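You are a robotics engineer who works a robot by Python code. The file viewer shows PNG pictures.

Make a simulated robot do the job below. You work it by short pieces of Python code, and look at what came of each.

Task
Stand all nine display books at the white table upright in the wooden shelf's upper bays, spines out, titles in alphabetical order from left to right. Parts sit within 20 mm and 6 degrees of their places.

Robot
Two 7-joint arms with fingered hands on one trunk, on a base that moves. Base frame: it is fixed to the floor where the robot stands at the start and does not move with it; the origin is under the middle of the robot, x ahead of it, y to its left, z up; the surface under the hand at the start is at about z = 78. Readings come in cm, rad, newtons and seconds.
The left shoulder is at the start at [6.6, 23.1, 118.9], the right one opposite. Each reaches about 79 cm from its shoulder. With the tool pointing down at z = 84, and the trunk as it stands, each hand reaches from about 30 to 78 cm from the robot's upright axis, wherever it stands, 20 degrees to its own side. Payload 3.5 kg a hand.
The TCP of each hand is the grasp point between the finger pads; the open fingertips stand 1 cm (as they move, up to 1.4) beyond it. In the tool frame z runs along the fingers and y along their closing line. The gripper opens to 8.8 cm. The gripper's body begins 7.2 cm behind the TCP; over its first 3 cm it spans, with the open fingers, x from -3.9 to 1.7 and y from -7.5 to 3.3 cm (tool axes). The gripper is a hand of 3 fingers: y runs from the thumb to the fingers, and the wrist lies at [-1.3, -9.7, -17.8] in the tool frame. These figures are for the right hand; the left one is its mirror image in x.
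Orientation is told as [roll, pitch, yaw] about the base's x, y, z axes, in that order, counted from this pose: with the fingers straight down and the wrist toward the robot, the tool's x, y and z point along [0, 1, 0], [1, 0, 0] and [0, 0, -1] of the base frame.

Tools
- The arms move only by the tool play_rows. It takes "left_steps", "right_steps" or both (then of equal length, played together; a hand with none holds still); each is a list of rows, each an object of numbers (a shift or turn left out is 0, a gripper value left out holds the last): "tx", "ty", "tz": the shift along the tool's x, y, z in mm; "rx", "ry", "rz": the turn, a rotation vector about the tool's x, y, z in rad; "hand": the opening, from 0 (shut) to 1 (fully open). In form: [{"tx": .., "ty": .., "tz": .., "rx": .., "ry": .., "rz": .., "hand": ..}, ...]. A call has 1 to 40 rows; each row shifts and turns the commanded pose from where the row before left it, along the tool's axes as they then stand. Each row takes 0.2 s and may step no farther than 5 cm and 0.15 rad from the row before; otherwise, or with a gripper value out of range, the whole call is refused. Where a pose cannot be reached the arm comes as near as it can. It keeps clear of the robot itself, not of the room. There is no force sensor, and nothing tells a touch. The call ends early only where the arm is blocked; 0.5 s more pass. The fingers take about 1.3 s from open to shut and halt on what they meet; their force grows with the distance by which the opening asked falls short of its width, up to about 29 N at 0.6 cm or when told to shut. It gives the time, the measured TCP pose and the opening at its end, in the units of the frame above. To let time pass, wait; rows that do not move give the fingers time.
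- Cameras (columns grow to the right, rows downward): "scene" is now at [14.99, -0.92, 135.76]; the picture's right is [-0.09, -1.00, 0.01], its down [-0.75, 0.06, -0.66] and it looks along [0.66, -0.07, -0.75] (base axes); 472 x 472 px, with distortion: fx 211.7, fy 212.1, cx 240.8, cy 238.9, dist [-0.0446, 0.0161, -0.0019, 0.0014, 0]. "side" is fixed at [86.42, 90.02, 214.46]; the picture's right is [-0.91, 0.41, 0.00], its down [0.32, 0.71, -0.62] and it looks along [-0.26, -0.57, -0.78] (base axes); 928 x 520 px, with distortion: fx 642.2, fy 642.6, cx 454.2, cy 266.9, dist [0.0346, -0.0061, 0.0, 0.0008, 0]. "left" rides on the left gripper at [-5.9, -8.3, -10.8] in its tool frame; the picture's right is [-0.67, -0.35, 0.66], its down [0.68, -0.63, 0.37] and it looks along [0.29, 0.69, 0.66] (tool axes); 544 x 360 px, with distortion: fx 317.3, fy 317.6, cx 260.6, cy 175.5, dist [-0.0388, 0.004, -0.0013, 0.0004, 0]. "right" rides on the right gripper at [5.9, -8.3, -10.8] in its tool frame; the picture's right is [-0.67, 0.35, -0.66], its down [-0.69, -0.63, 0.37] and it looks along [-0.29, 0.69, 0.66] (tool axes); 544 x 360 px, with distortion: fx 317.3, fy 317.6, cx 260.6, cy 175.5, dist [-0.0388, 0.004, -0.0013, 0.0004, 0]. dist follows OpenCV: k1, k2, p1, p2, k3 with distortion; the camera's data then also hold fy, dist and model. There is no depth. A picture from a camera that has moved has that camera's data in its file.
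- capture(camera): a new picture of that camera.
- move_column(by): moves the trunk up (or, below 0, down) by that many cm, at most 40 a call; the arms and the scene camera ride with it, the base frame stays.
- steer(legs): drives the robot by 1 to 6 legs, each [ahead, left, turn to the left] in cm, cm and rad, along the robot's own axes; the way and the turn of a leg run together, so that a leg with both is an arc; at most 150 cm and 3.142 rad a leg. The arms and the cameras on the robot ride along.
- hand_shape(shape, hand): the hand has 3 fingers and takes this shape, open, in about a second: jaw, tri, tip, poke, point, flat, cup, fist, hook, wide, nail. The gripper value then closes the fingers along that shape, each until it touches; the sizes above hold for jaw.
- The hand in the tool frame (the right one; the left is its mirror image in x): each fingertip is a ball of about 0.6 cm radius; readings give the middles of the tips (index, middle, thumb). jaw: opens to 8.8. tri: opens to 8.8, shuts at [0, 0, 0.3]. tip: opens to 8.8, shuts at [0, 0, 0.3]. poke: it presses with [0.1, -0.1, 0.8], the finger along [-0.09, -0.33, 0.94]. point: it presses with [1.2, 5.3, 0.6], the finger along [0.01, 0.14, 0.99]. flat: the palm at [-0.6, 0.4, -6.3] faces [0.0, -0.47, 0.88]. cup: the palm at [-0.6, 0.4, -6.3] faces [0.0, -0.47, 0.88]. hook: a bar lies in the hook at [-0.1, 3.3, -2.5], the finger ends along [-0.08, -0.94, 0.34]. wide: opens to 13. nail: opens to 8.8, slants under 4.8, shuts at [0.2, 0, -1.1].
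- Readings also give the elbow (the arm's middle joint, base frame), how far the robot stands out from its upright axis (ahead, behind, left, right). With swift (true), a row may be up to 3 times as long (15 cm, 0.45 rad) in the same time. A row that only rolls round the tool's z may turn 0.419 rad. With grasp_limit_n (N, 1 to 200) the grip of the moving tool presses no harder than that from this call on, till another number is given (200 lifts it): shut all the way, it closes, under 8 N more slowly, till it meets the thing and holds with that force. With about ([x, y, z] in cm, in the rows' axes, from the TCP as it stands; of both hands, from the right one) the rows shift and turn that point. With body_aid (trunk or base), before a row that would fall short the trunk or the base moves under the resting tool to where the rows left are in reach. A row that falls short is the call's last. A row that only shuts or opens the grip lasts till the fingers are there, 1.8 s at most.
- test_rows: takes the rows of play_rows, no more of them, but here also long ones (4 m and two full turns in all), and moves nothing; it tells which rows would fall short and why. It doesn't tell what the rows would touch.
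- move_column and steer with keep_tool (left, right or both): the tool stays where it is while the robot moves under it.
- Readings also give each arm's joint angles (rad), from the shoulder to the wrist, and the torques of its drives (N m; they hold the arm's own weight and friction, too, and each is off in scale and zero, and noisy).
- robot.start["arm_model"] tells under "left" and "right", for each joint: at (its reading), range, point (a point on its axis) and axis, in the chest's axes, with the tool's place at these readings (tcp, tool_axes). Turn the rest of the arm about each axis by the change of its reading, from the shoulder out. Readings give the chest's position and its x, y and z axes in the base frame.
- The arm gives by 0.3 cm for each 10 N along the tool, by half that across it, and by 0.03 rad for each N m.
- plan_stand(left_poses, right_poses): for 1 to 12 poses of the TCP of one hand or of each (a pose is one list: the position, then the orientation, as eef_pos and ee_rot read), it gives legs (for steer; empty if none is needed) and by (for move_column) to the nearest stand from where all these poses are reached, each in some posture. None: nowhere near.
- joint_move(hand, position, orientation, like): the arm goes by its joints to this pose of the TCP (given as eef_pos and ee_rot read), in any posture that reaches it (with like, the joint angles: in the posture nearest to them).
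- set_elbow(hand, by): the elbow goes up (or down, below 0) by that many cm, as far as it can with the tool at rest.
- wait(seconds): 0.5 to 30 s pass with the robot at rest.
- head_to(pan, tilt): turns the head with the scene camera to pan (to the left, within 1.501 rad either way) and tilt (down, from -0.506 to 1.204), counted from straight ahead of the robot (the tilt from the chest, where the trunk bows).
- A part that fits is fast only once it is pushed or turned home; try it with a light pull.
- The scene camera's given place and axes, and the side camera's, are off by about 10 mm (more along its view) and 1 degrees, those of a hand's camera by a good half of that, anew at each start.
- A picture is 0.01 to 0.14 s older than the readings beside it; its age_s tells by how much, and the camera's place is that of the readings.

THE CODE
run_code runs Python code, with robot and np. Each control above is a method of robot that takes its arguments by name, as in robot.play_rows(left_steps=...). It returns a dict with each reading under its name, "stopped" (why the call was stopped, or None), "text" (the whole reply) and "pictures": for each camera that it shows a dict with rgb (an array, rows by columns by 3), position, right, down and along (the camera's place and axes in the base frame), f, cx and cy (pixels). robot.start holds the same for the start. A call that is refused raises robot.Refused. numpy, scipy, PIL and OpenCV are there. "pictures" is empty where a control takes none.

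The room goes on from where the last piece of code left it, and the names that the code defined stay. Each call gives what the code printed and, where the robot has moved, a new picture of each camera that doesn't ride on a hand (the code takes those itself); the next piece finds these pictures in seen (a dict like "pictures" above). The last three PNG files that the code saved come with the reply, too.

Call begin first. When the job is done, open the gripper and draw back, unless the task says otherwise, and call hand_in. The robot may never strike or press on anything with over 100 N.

Request:
begin()

```text
The code runs in /workdir/runs/start0.
clock: 0.0
left_eef_pos: [48.08, 11.69, 132.16]
left_ee_rot: [0.001, 0.001, 0.0]
left_finger_gap: 8.78
left_shape: jaw
left_fingertips: [[-0.5, 4.9, 0.17], [0.94, 4.98, 0.31], [-0.07, -5.03, 0.12]]
left_joint angles: [2.244, 1.045, -1.203, 1.576, 2.349, -2.103, 1.765]
left_joint torques: [10.38, 1.53, 3.62, -1.71, -0.3, 0.12, 0.01]
left_elbow: [27.22, 36.39, 137.25]
right_eef_pos: [47.79, -29.29, 129.24]
right_ee_rot: [0.0, 0.001, 0.0]
right_finger_gap: 8.76
right_shape: jaw
right_fingertips: [[0.56, 4.89, 0.18], [-0.93, 4.96, 0.31], [-0.08, -4.98, 0.15]]
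right_joint angles: [2.32, 1.527, -1.511, 1.716, -1.955, 1.799, -3.009]
right_joint torques: [11.29, -1.41, 3.08, -3.79, -0.1, -0.55, -0.14]
right_elbow: [17.63, -46.48, 134.61]
trunk travel left (down, up): [-24.1, 21.4]
robot x, y, heading: [-0.21, -0.45, -0.003]
stands out: [54.5, 23.0, 42.6, 53.9]
chest position: [1.01, -0.12, 116.45]
chest axes: [[0.9922, 0.0001, -0.1243], [0.0, 1.0, 0.0006], [0.1243, -0.0006, 0.9922]]
head pan, tilt: [-0.089, 0.726]
at 0 s; pictures: scene, side
```

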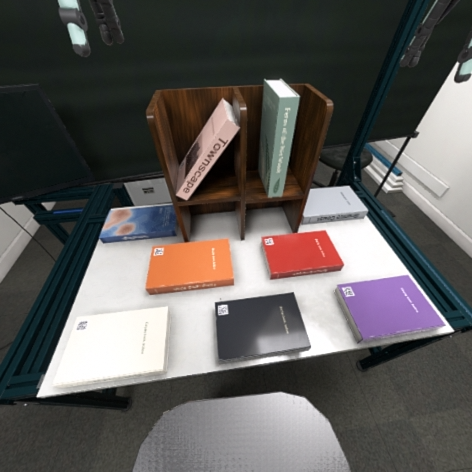

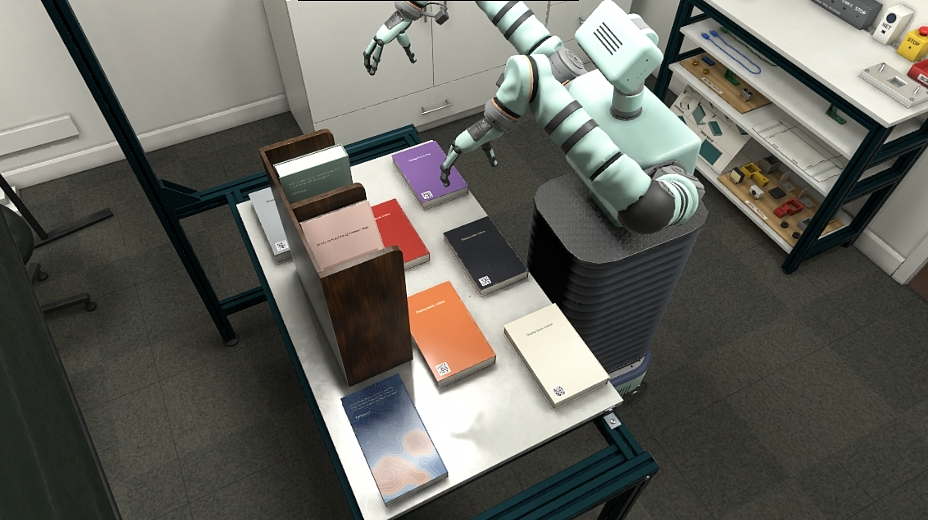

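```python
import numpy as np, cv2, os
from PIL import Image
s=robot.start
print(s.keys())
for k,v in s.items():
    if k not in ('pictures','text','arm_model'): print(k,v)
print(s['arm_model'])
for c,p in s['pictures'].items():
    print(c,{k:v for k,v in p.items() if k!='rgb'})
def save(img,name,scale=1,crop=None):
    if crop is not None:
        x0,y0,x1,y1=crop; img=img[y0:y1,x0:x1]
    if scale!=1: img=cv2.resize(img,None,fx=scale,fy=scale,interpolation=cv2.INTER_CUBIC)
    Image.fromarray(img).save(name)
save(s['pictures']['scene']['rgb'],'a.png',3,(20,60,472,420))
save(s['pictures']['side']['rgb'],'b.png',3,(220,110,680,520))
print([m for m in dir(robot) if not m.startswith('_')])
```

```text
dict_keys(['stopped', 'text', 'clock', 'left_eef_pos', 'left_ee_rot', 'left_finger_gap', 'left_shape', 'left_fingertips', 'left_joint angles', 'left_joint torques', 'left_elbow', 'right_eef_pos', 'right_ee_rot', 'right_finger_gap', 'right_shape', 'right_fingertips', 'right_joint angles', 'right_joint torques', 'right_elbow', 'trunk travel left (down, up)', 'robot x, y, heading', 'stands out', 'chest position', 'chest axes', 'head pan, tilt', 'pictures', 'arm_model'])
stopped None
clock 0.0
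left_eef_pos [48.08, 11.69, 132.16]
left_ee_rot [0.001, 0.001, 0.0]
left_finger_gap 8.78
left_shape jaw
left_fingertips [[-0.5, 4.9, 0.17], [0.94, 4.98, 0.31], [-0.07, -5.03, 0.12]]
left_joint angles [2.244, 1.045, -1.203, 1.576, 2.349, -2.103, 1.765]
left_joint torques [10.38, 1.53, 3.62, -1.71, -0.3, 0.12, 0.01]
left_elbow [27.22, 36.39, 137.25]
right_eef_pos [47.79, -29.29, 129.24]
right_ee_rot [0.0, 0.001, 0.0]
right_finger_gap 8.76
right_shape jaw
right_fingertips [[0.56, 4.89, 0.18], [-0.93, 4.96, 0.31], [-0.08, -4.98, 0.15]]
right_joint angles [2.32, 1.527, -1.511, 1.716, -1.955, 1.799, -3.009]
right_joint torques [11.29, -1.41, 3.08, -3.79, -0.1, -0.55, -0.14]
right_elbow [17.63, -46.48, 134.61]
trunk travel left (down, up) [-24.1, 21.4]
robot x, y, heading [-0.21, -0.45, -0.003]
stands out [54.5, 23.0, 42.6, 53.9]
chest position [1.01, -0.12, 116.45]
chest axes [[0.9922, 0.0001, -0.1243], [0.0, 1.0, 0.0006], [0.1243, -0.0006, 0.9922]]
head pan, tilt [-0.089, 0.726]
{'left': {'at': [2.2438, 1.0458, -1.20166, 1.57673, 2.34956, -2.10295, 1.76488], 'range': [[-1.15192, 2.96706], [-0.40143, 2.56563], [-2.56563, 2.56563], [0.03491, 2.51327], [-2.86234, 2.86234], [-2.86234, 2.86234], [-3.00197, 3.00197]], 'point': [[3.66, 17.37, 0.08], [5.21, 23.16, 3.17], [10.39, 27.8, 8.94], [23.23, 36.15, 23.7], [27.32, 29.78, 29.6], [32.48, 13.12, 38.18], [36.31, 13.11, 34.24]], 'axis': [[0.0007, -0.9555, -0.2949], [-0.6254, -0.2306, 0.7454], [-0.5726, -0.5134, -0.6392], [0.7745, -0.0831, -0.627], [-0.2654, 0.8572, -0.4415], [-0.9577, 0.166, -0.235], [-0.6979, 0.0007, 0.7162]], 'slides': [False, False, False, False, False, False, False], 'tcp': [44.33, 11.83, 21.76], 'tool_axes': [[-0.0006, 1.0, -0.0016], [0.992, 0.0008, 0.1263], [0.1263, -0.0015, -0.992]]}, 'right': {'at': [2.31902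, 1.52734, -1.51111, 1.71618, -1.95564, 1.79996, -3.00912], 'range': [[-1.15192, 2.96706], [-0.40143, 2.56563], [-2.56563, 2.56563], [0.03491, 2.51327], [-2.86234, 2.86234], [-2.86234, 2.86234], [-3.00197, 3.00197]], 'point': [[3.66, -17.23, 0.1], [5.11, -22.98, 3.31], [7.33, -30.49, 7.81], [14.37, -46.51, 19.91], [20.87, -42.82, 25.93], [32.62, -30.42, 35.2], [36.45, -30.42, 31.26]], 'axis': [[-0.0009, -0.9552, 0.2961], [0.6822, -0.2171, -0.6982], [0.2453, -0.8316, 0.4983], [-0.7221, 0.1862, 0.6662], [0.6044, 0.6383, 0.4767], [0.2669, 0.8583, -0.4384], [0.6975, -0.0002, -0.7166]], 'slides': [False, False, False, False, False, False, False], 'tcp': [44.47, -29.15, 18.78], 'tool_axes': [[0.0, 1.0, -0.0003], [0.9921, 0.0001, 0.1258], [0.1258, -0.0003, -0.9921]]}}
scene {'position': array([ 14.99,  -0.92, 135.76]), 'right': array([-0.0879, -0.9961,  0.0104]), 'down': array([-0.7495,  0.0593, -0.6593]), 'along': array([ 0.6561, -0.0658, -0.7518]), 'f': 211.7, 'cx': 240.8, 'cy': 238.9, 'fy': 212.1, 'dist': array([-0.0446,  0.0161, -0.0019,  0.0014,  0.    ]), 'model': 'radial', 'age_s': 0.088}
right {'position': array([ 39.68, -23.49, 140.08]), 'right': array([ 0.3486, -0.6718,  0.6536]), 'down': array([-0.6313, -0.6837, -0.3661]), 'along': array([ 0.6928, -0.2849, -0.6625]), 'f': 317.3, 'cx': 260.6, 'cy': 175.5, 'fy': 317.6, 'dist': array([-0.0388,  0.004 , -0.0013,  0.0004,  0.    ]), 'model': 'radial', 'age_s': 0.101}
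left {'position': array([ 39.75,   5.81, 143.1 ]), 'right': array([-0.3479, -0.6704, -0.6553]), 'down': array([-0.6309,  0.6844, -0.3653]), 'along': array([ 0.6934,  0.2863, -0.6611]), 'f': 317.3, 'cx': 260.6, 'cy': 175.5, 'fy': 317.6, 'dist': array([-0.0388,  0.004 , -0.0013,  0.0004,  0.    ]), 'model': 'radial', 'age_s': 0.084}
side {'position': array([ 86.42,  90.02, 214.46]), 'right': array([-0.9109,  0.4126,  0.    ]), 'down': array([ 0.3235,  0.7141, -0.6208]), 'along': array([-0.2562, -0.5655, -0.7839]), 'f': 642.2, 'cx': 454.2, 'cy': 266.9, 'fy': 642.6, 'dist': array([ 0.0346, -0.0061,  0.    ,  0.0008,  0.    ]), 'model': 'radial', 'age_s': 0.105}
['Refused', 'start']
at 0 s; pictures: a.png, b.png
```

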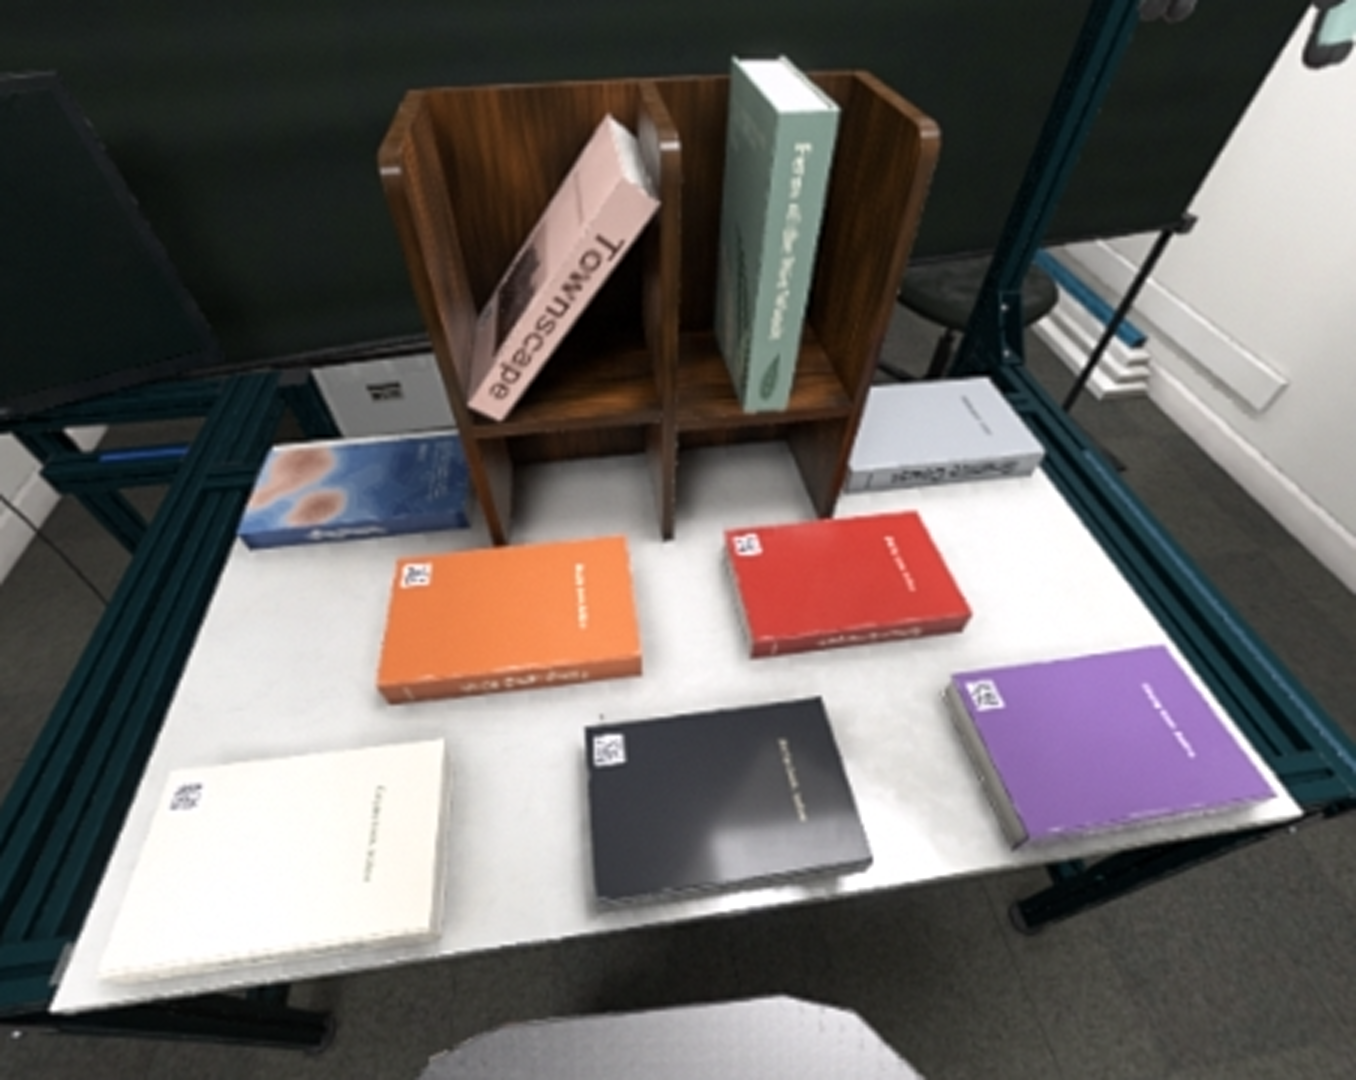

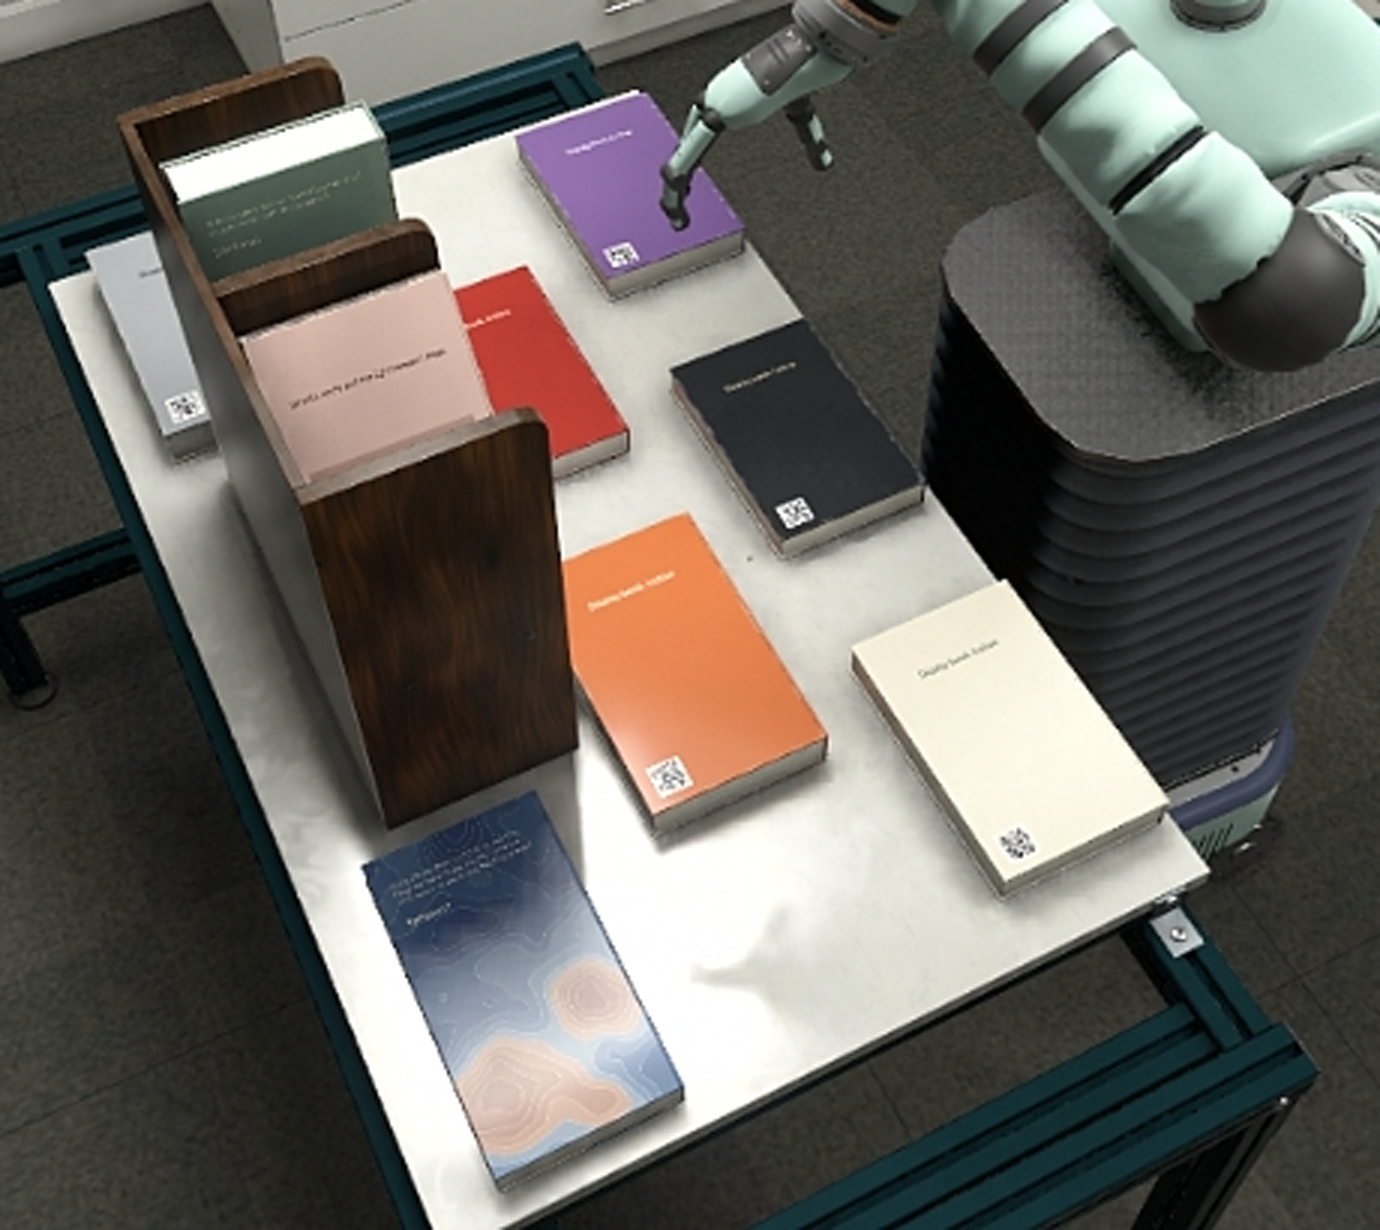

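```python
from scipy.spatial.transform import Rotation as Rot
np.set_printoptions(precision=2,suppress=True,linewidth=150)
def Kof(p): return np.array([[p['f'],0,p['cx']],[0,p.get('fy',p['f']),p['cy']],[0,0,1.]])
def Rof(p): return np.array([p['right'],p['down'],p['along']],float)
def ray(p,u,v):
    x=cv2.undistortPointsIter(np.array([[[u,v]]],float),Kof(p),np.array(p['dist'],float),None,None,(3,50,1e-9))[0,0]
    d=Rof(p).T@np.array([x[0],x[1],1]); return np.array(p['position'],float),d/np.linalg.norm(d)
def onplane(p,u,v,val,ax=2):
    o,d=ray(p,u,v); return o+d*(val-o[ax])/d[ax]
def proj(p,X):
    X=np.atleast_2d(np.array(X,float)); Xc=(X-np.array(p['position']))@Rof(p).T
    uv,_=cv2.projectPoints(Xc,np.zeros(3),np.zeros(3),Kof(p),np.array(p['dist'],float)); return uv[:,0]
def tri(*obs):
    A=np.zeros((3,3));b=np.zeros(3);rs=[]
    for p,u,v in obs:
        o,d=ray(p,u,v);M=np.eye(3)-np.outer(d,d);A+=M;b+=M@o;rs.append((o,M))
    X=np.linalg.solve(A,b); return X,[round(float(np.linalg.norm(M@(X-o))),2) for o,M in rs]
S0=s['pictures']['scene'];D0=s['pictures']['side']
def A(u,v): return (S0,20+(u+.5)/3-.5,60+(v+.5)/3-.5)
def B(u,v): return (D0,220+(u+.5)/3-.5,110+(v+.5)/3-.5)
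pts={'table FL':(A(52,1010),B(1207,873)),'table BR':(A(1003,385),B(50,287)),'table FR':(A(1300,815),B(640,90)),
'cream FL':(A(100,975),B(1167,803)),'cream BL':(A(172,770),B(1003,881)),'cream BR':(A(444,739),B(852,650)),'cream FR':(A(431,930),B(1004,580)),
'black FL':(A(598,897),B(922,482)),'black BL':(A(585,728),B(783,541)),'black BR':(A(820,697),B(671,368)),'black FR':(A(872,860),B(803,320)),
'purple FL':(A(1027,836),B(745,228)),'purple BL':(A(951,675),B(611,281)),'purple BR':(A(1165,647),B(517,133)),'purple FR':(A(1275,793),B(641,93)),
'orange FL':(A(378,684),B(828,736)),'orange BL':(A(397,558),B(655,816)),'orange FR':(A(641,652),B(689,513)),
'red FL':(A(751,640),B(629,427)),'red FR':(A(972,613),B(529,267)),
'blue FL':(A(240,535),B(684,1087)),'blue BL':(A(273,447),B(497,1180)),
'shelf FL bottom':(A(497,545),B(577,749)),'shelf BL top':(A(408,92),B(303,500)),'shelf BR top':(A(866,70),B(118,117)),
'green top FL':(A(777,113),B(387,138)),'green top FR':(A(839,109),B(364,102)),'green top BL':(A(733,58),B(180,205)),
'pink top FL':(A(632,183),B(441,272)),'pink top BL':(A(611,116),B(240,338)),
}
for k,v in pts.items(): print(k,*tri(*v))
save(s['pictures']['left']['rgb'],'a.png',2);save(s['pictures']['right']['rgb'],'b.png',2)
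```

```text
table FL [22.55 43.59 77.77] [0.06, 0.06]
table BR [ 90.41 -58.5   78.19] [2.14, 2.14]
table FR [ 27.13 -57.69  79.66] [0.57, 0.57]
cream FL [23.81 38.55 81.42] [0.03, 0.03]
cream BL [38.73 39.25 81.78] [0.03, 0.03]
cream BR [39.79 16.07 81.73] [0.21, 0.21]
cream FR [24.86 15.11 81.59] [0.11, 0.11]
black FL [26.1   2.75 81.33] [0.24, 0.24]
black BL [40.01  3.57 81.46] [0.22, 0.22]
black BR [ 40.94 -18.13  82.02] [0.3, 0.3]
black FR [ 26.91 -19.13  81.15] [0.25, 0.25]
purple FL [ 27.15 -31.66  82.28] [0.39, 0.39]
purple BL [ 41.77 -30.76  82.28] [0.6, 0.6]
purple BR [ 42.56 -52.94  83.01] [0.44, 0.44]
purple FR [ 28.41 -54.21  82.35] [0.52, 0.52]
orange FL [45.41 22.79 82.33] [0.21, 0.21]
orange BL [60.65 23.71 82.5 ] [0.19, 0.19]
orange FR [46.57 -1.81 82.76] [0.42, 0.42]
red FL [ 47.33 -12.77  82.52] [0.23, 0.23]
red FR [ 48.26 -35.4   82.64] [0.61, 0.61]
blue FL [66.9  43.38 81.02] [0.08, 0.08]
blue BL [81.34 43.98 81.76] [0.37, 0.37]
shelf FL bottom [63.64 13.93 79.86] [0.61, 0.61]
shelf BL top [ 79.04  14.7  121.  ] [0.17, 0.17]
shelf BR top [ 80.88 -24.7  121.32] [0.36, 0.36]
green top FL [ 64.3  -13.08 122.55] [0.21, 0.21]
green top FR [ 64.57 -17.43 122.62] [0.3, 0.3]
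green top BL [ 79.33 -12.42 122.63] [0.27, 0.27]
pink top FL [ 64.3   -3.07 118.31] [0.11, 0.11]
pink top BL [ 78.71  -2.11 118.85] [0.01, 0.01]
at 0 s; pictures: a.png, b.png
```

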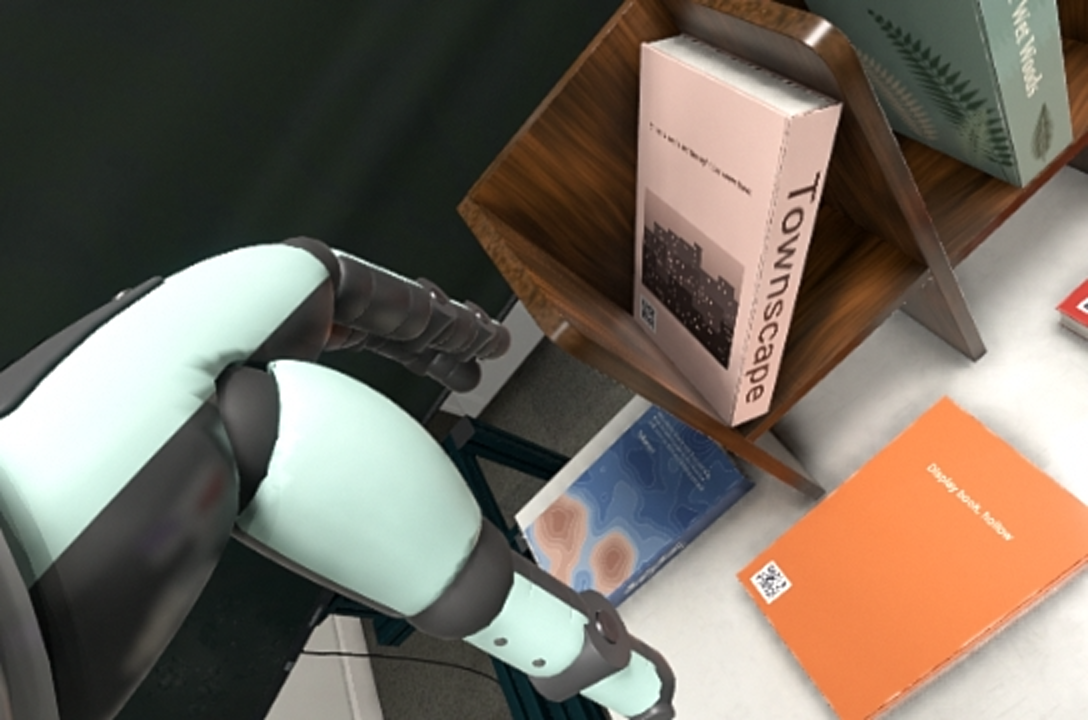

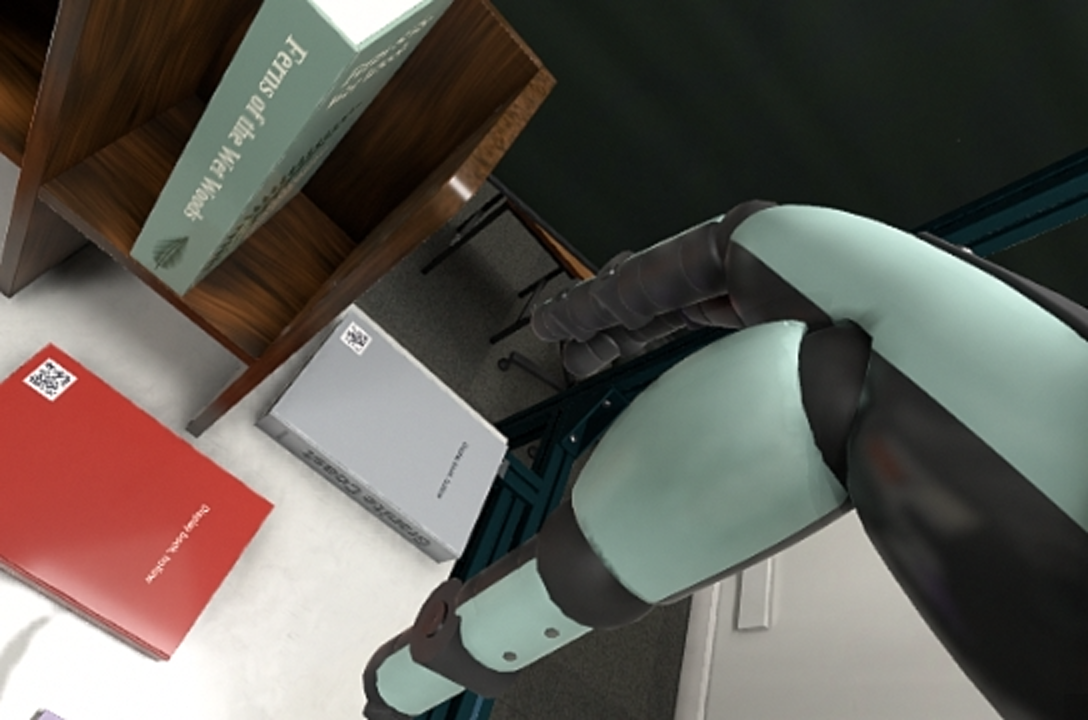

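```python
for n,(u,v) in {'rack leg':(788,270),'rack leg2':(650,105),'cab L':(318,175),'cab mid':(440,130),'frame leg':(230,340),'table leg':(612,425),'base front':(620,395),'door':(915,295)}.items():
    print(n,onplane(D0,u,v,0))
for n,(u,v) in {'rack top corner':(888,128),'rack top c2':(700,0)}.items():
    print(n,[onplane(D0,u,v,z) for z in (70,80,90)])
r=robot.head_to(pan=1.5,tilt=0.8); print(r['text']); L1=r['pictures']
r=robot.head_to(pan=-1.5,tilt=0.8); L2=r['pictures']
print(L1.keys())
save(np.hstack([L1['scene']['rgb'],L2['scene']['rgb']]),'a.png',2)
r=robot.head_to(pan=0,tilt=0.8)
S1=r['pictures']['scene'];print({k:v for k,v in S1.items() if k!='rgb'})
```

```text
rack leg [-110.75   -5.3     0.  ]
rack leg2 [-122.89 -121.36    0.  ]
cab L [  52.64 -142.8     0.  ]
cab mid [ -13.88 -149.01    0.  ]
frame leg [110.85 -67.67   0.  ]
table leg [-5.17 23.64  0.  ]
base front [-14.32  14.93  -0.  ]
door [-147.64   25.51    0.  ]
rack top corner [array([-119.67,   -8.22,   70.  ]), array([-105.4 ,   -1.42,   80.  ]), array([-91.14,   5.38,  90.  ])]
rack top c2 [array([-114.04, -101.97,   70.  ]), array([-100.17,  -88.68,   80.  ]), array([-86.29, -75.39,  90.  ])]
clock: 2.1
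left_eef_pos: [48.07, 11.72, 132.17]
left_ee_rot: [0.001, 0.002, 0.0]
left_finger_gap: 8.78
left_shape: jaw
left_fingertips: [[-0.5, 4.9, 0.17], [0.94, 4.98, 0.31], [-0.07, -5.03, 0.12]]
left_joint angles: [2.244, 1.045, -1.203, 1.576, 2.351, -2.105, 1.765]
left_joint torques: [10.66, 1.47, 3.87, -1.71, -0.33, 0.11, 0.04]
left_elbow: [27.22, 36.39, 137.25]
right_eef_pos: [47.77, -29.27, 129.24]
right_ee_rot: [0.0, 0.001, 0.0]
right_finger_gap: 8.76
right_shape: jaw
right_fingertips: [[0.56, 4.89, 0.18], [-0.93, 4.96, 0.31], [-0.08, -4.98, 0.15]]
right_joint angles: [2.32, 1.527, -1.511, 1.716, -1.955, 1.801, -3.009]
right_joint torques: [11.31, -1.18, 3.13, -3.97, -0.13, -0.52, -0.17]
right_elbow: [17.63, -46.48, 134.61]
trunk travel left (down, up): [-24.1, 21.4]
robot x, y, heading: [-0.21, -0.45, -0.003]
stands out: [54.4, 23.0, 42.6, 53.9]
chest position: [1.0, -0.12, 116.45]
chest axes: [[0.9922, 0.0001, -0.1243], [0.0, 1.0, 0.0006], [0.1243, -0.0006, 0.9922]]
head pan, tilt: [1.501, 0.799]
dict_keys([])
Traceback (most recent call last):
  File "code3", line 9, in <module>
    save(np.hstack([L1['scene']['rgb'],L2['scene']['rgb']]),'a.png',2)
                    ~~^^^^^^^^^
KeyError: 'scene'
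at 5 s; pictures: scene, side
```

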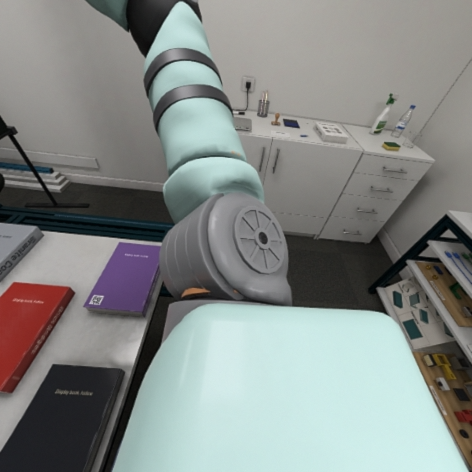

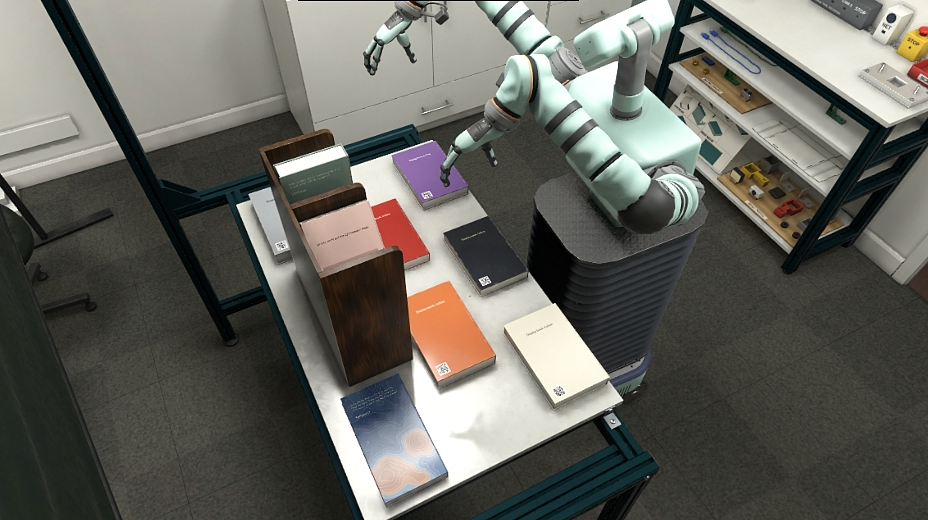

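```python
def cap(c='scene'):
    r=robot.capture(camera=c); global last; last=r
    return r['pictures'][c]
def st(r):
    global last; last=r
    print('t',r['clock'],'stop',r['stopped'],'base',r['robot x, y, heading'],'trunk',r['trunk travel left (down, up)'])
    for h in ('left','right'):
        print(' ',h,r[h+'_eef_pos'],r[h+'_ee_rot'],'gap',r[h+'_finger_gap'],'q',np.round(r[h+'_joint angles'],2),'el',r[h+'_elbow'])
robot.head_to(pan=0,tilt=0.7)
S1=cap()
r=robot.steer(legs=[[-35,0,0]]);st(r)
S2=cap()
r=robot.move_column(by=-23);st(r);print(r['chest position'],r['chest axes'])
robot.head_to(pan=0,tilt=0.45)
S3=cap();print({k:v for k,v in S3.items() if k!='rgb'})
save(S2['rgb'],'a.png',2.5);save(S3['rgb'],'b.png',3)
```

```text
t 9.8 stop None base [-34.0, 0.01, 0.001] trunk [-24.1, 21.4]
  left [13.6, 11.85, 132.35] [-0.001, -0.001, 0.005] gap 8.78 q [ 2.24  1.04 -1.2   1.58  2.35 -2.1   1.76] el [-7.36, 36.17, 137.0]
  right [13.62, -29.11, 129.39] [0.003, -0.001, 0.004] gap 8.77 q [ 2.32  1.53 -1.51  1.72 -1.96  1.8  -3.01] el [-16.26, -46.7, 134.41]
t 13.2 stop None base [-34.01, 0.01, 0.001] trunk [-1.1, 44.4]
  left [13.48, 11.93, 109.53] [-0.002, -0.004, 0.007] gap 8.78 q [ 2.97  1.19 -1.35  1.73  2.73 -2.34  2.06] el [-1.41, 37.79, 113.19]
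  right [20.89, -29.09, 95.79] [0.005, 0.195, 0.005] gap 8.77 q [ 2.96  1.65 -1.88  1.84 -1.91  1.88 -3.  ] el [-5.97, -47.68, 105.37]
[-22.19, -0.02, 89.98] [[0.872, 0.0044, -0.4895], [-0.0048, 1.0, 0.0005], [0.4895, 0.0019, 0.872]]
{'position': array([  0.63,   0.03, 104.43]), 'right': array([ 0., -1., -0.]), 'down': array([-0.82, -0.  , -0.57]), 'along': array([ 0.57,  0.  , -0.82]), 'f': 211.7, 'cx': 240.8, 'cy': 238.9, 'fy': 212.1, 'dist': array([-0.04,  0.02, -0.  ,  0.  ,  0.  ]), 'model': 'radial', 'age_s': 0.084}
at 14 s; pictures: scene, side, a.png, b.png
```

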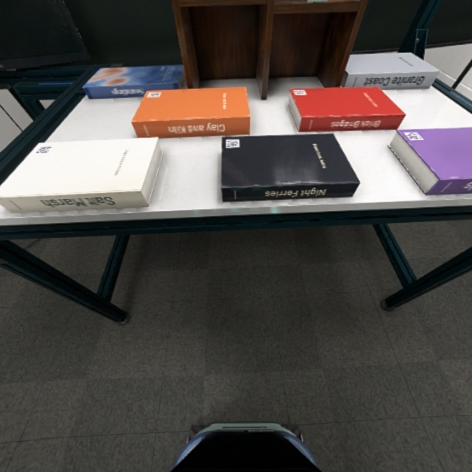

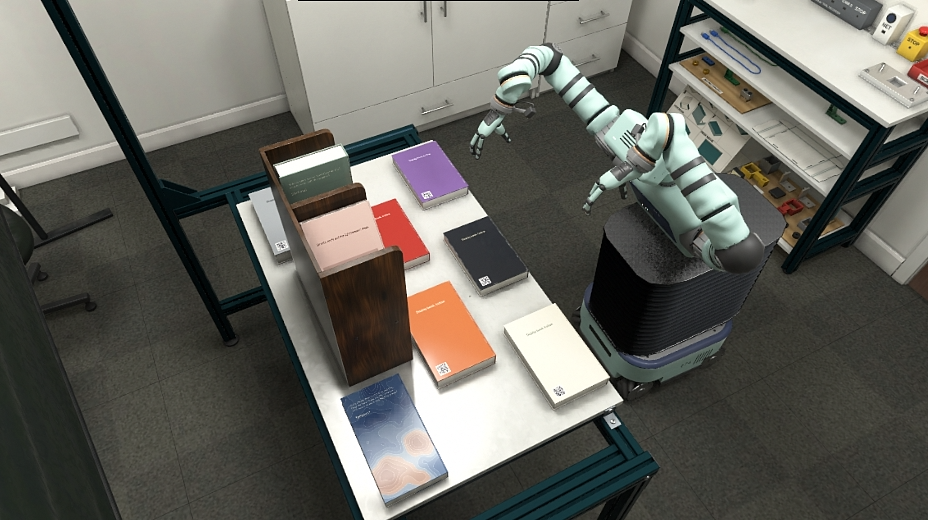

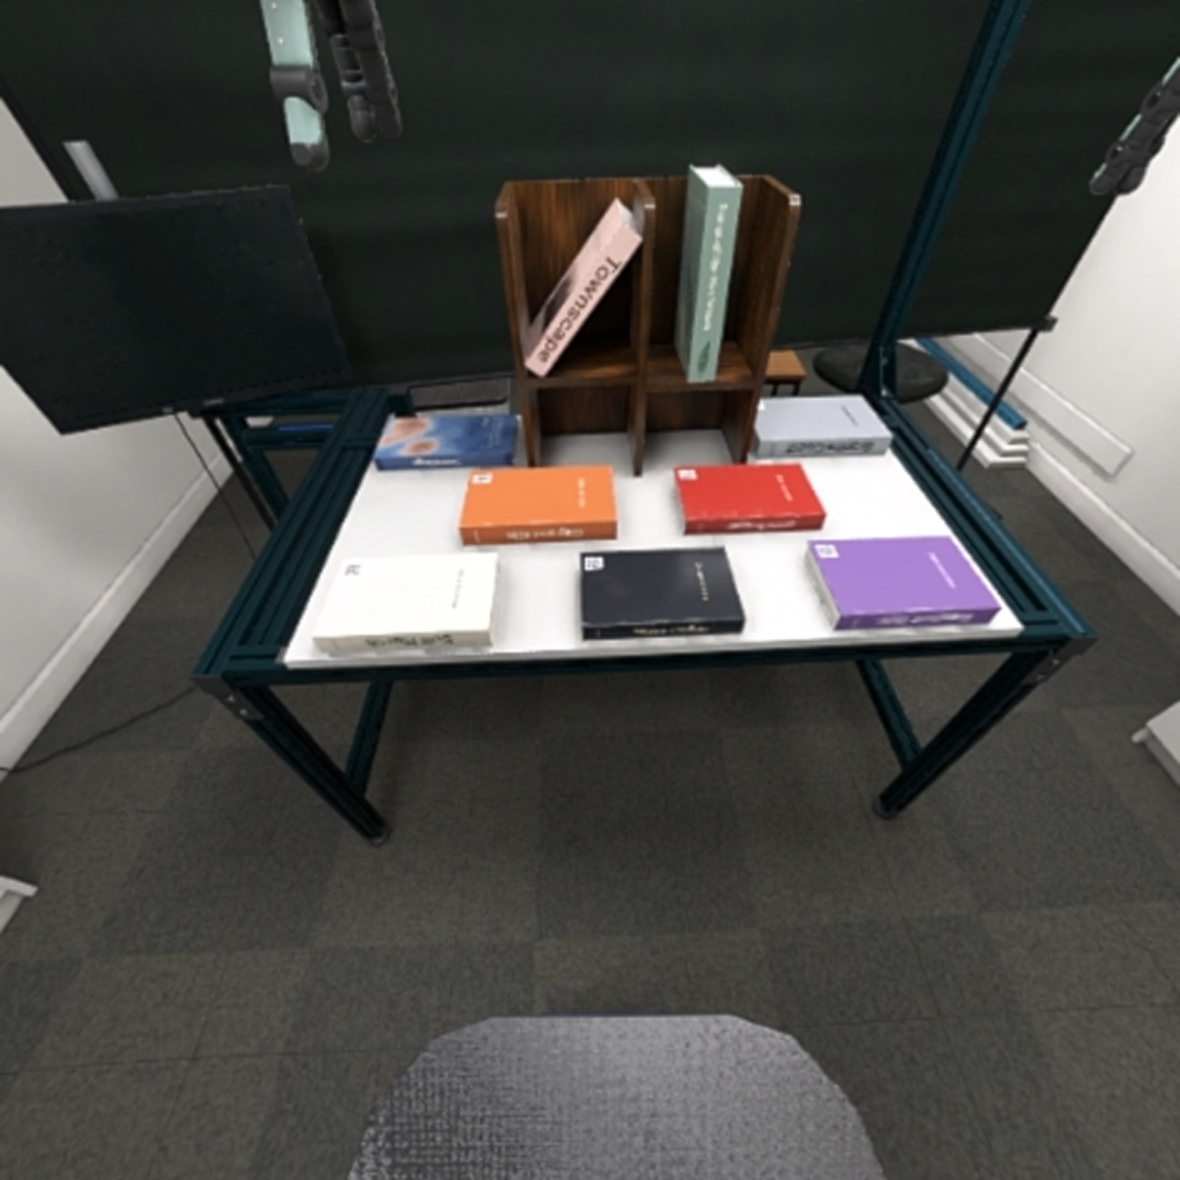

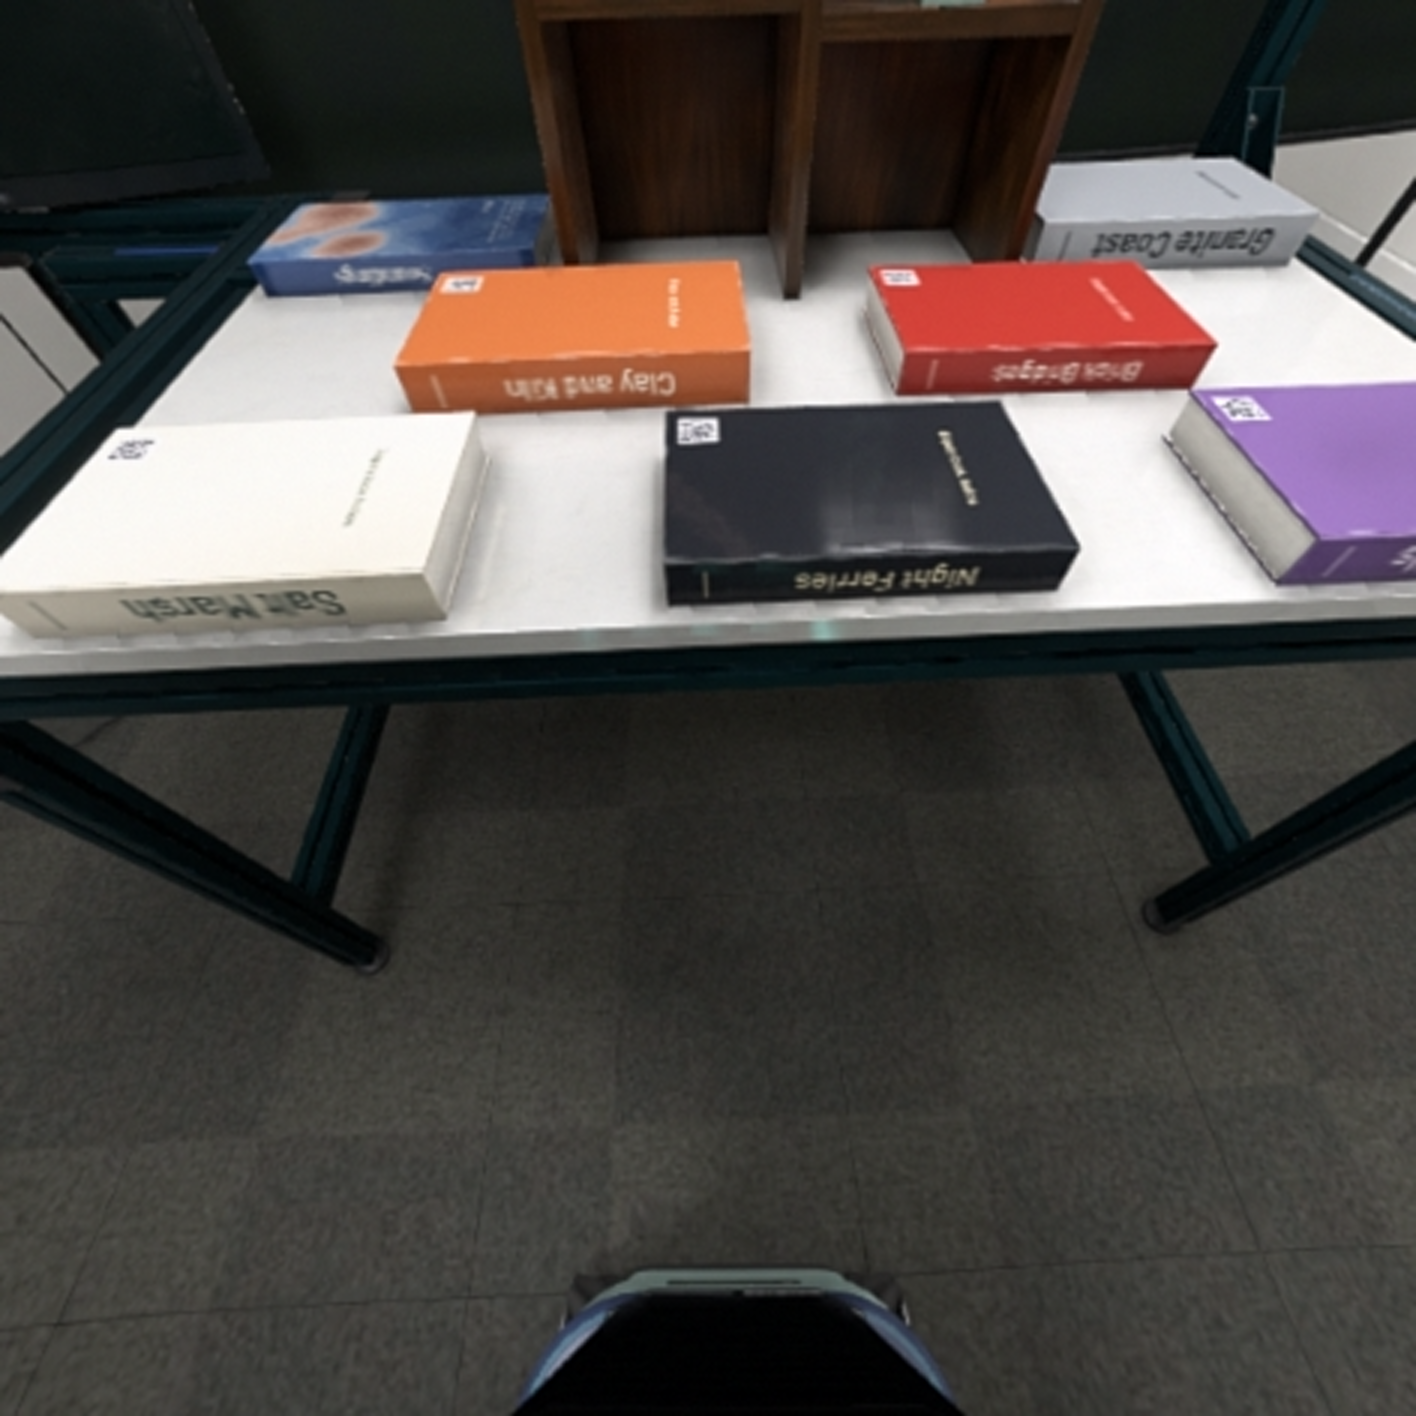

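```python
robot.head_to(pan=-0.6,tilt=0.1);S4=cap()
robot.head_to(pan=0.5,tilt=0.0);S5=cap()
robot.head_to(pan=0.0,tilt=-0.2);S6=cap()
save(S4['rgb'][::-1,::-1].copy(),'a.png',4,(60,120,420,360));save(S5['rgb'][::-1,::-1].copy(),'b.png',4,(60,120,420,400));save(S6['rgb'],'c.png',3)
```

```text
at 19 s; pictures: scene, side, a.png, b.png, c.png
```

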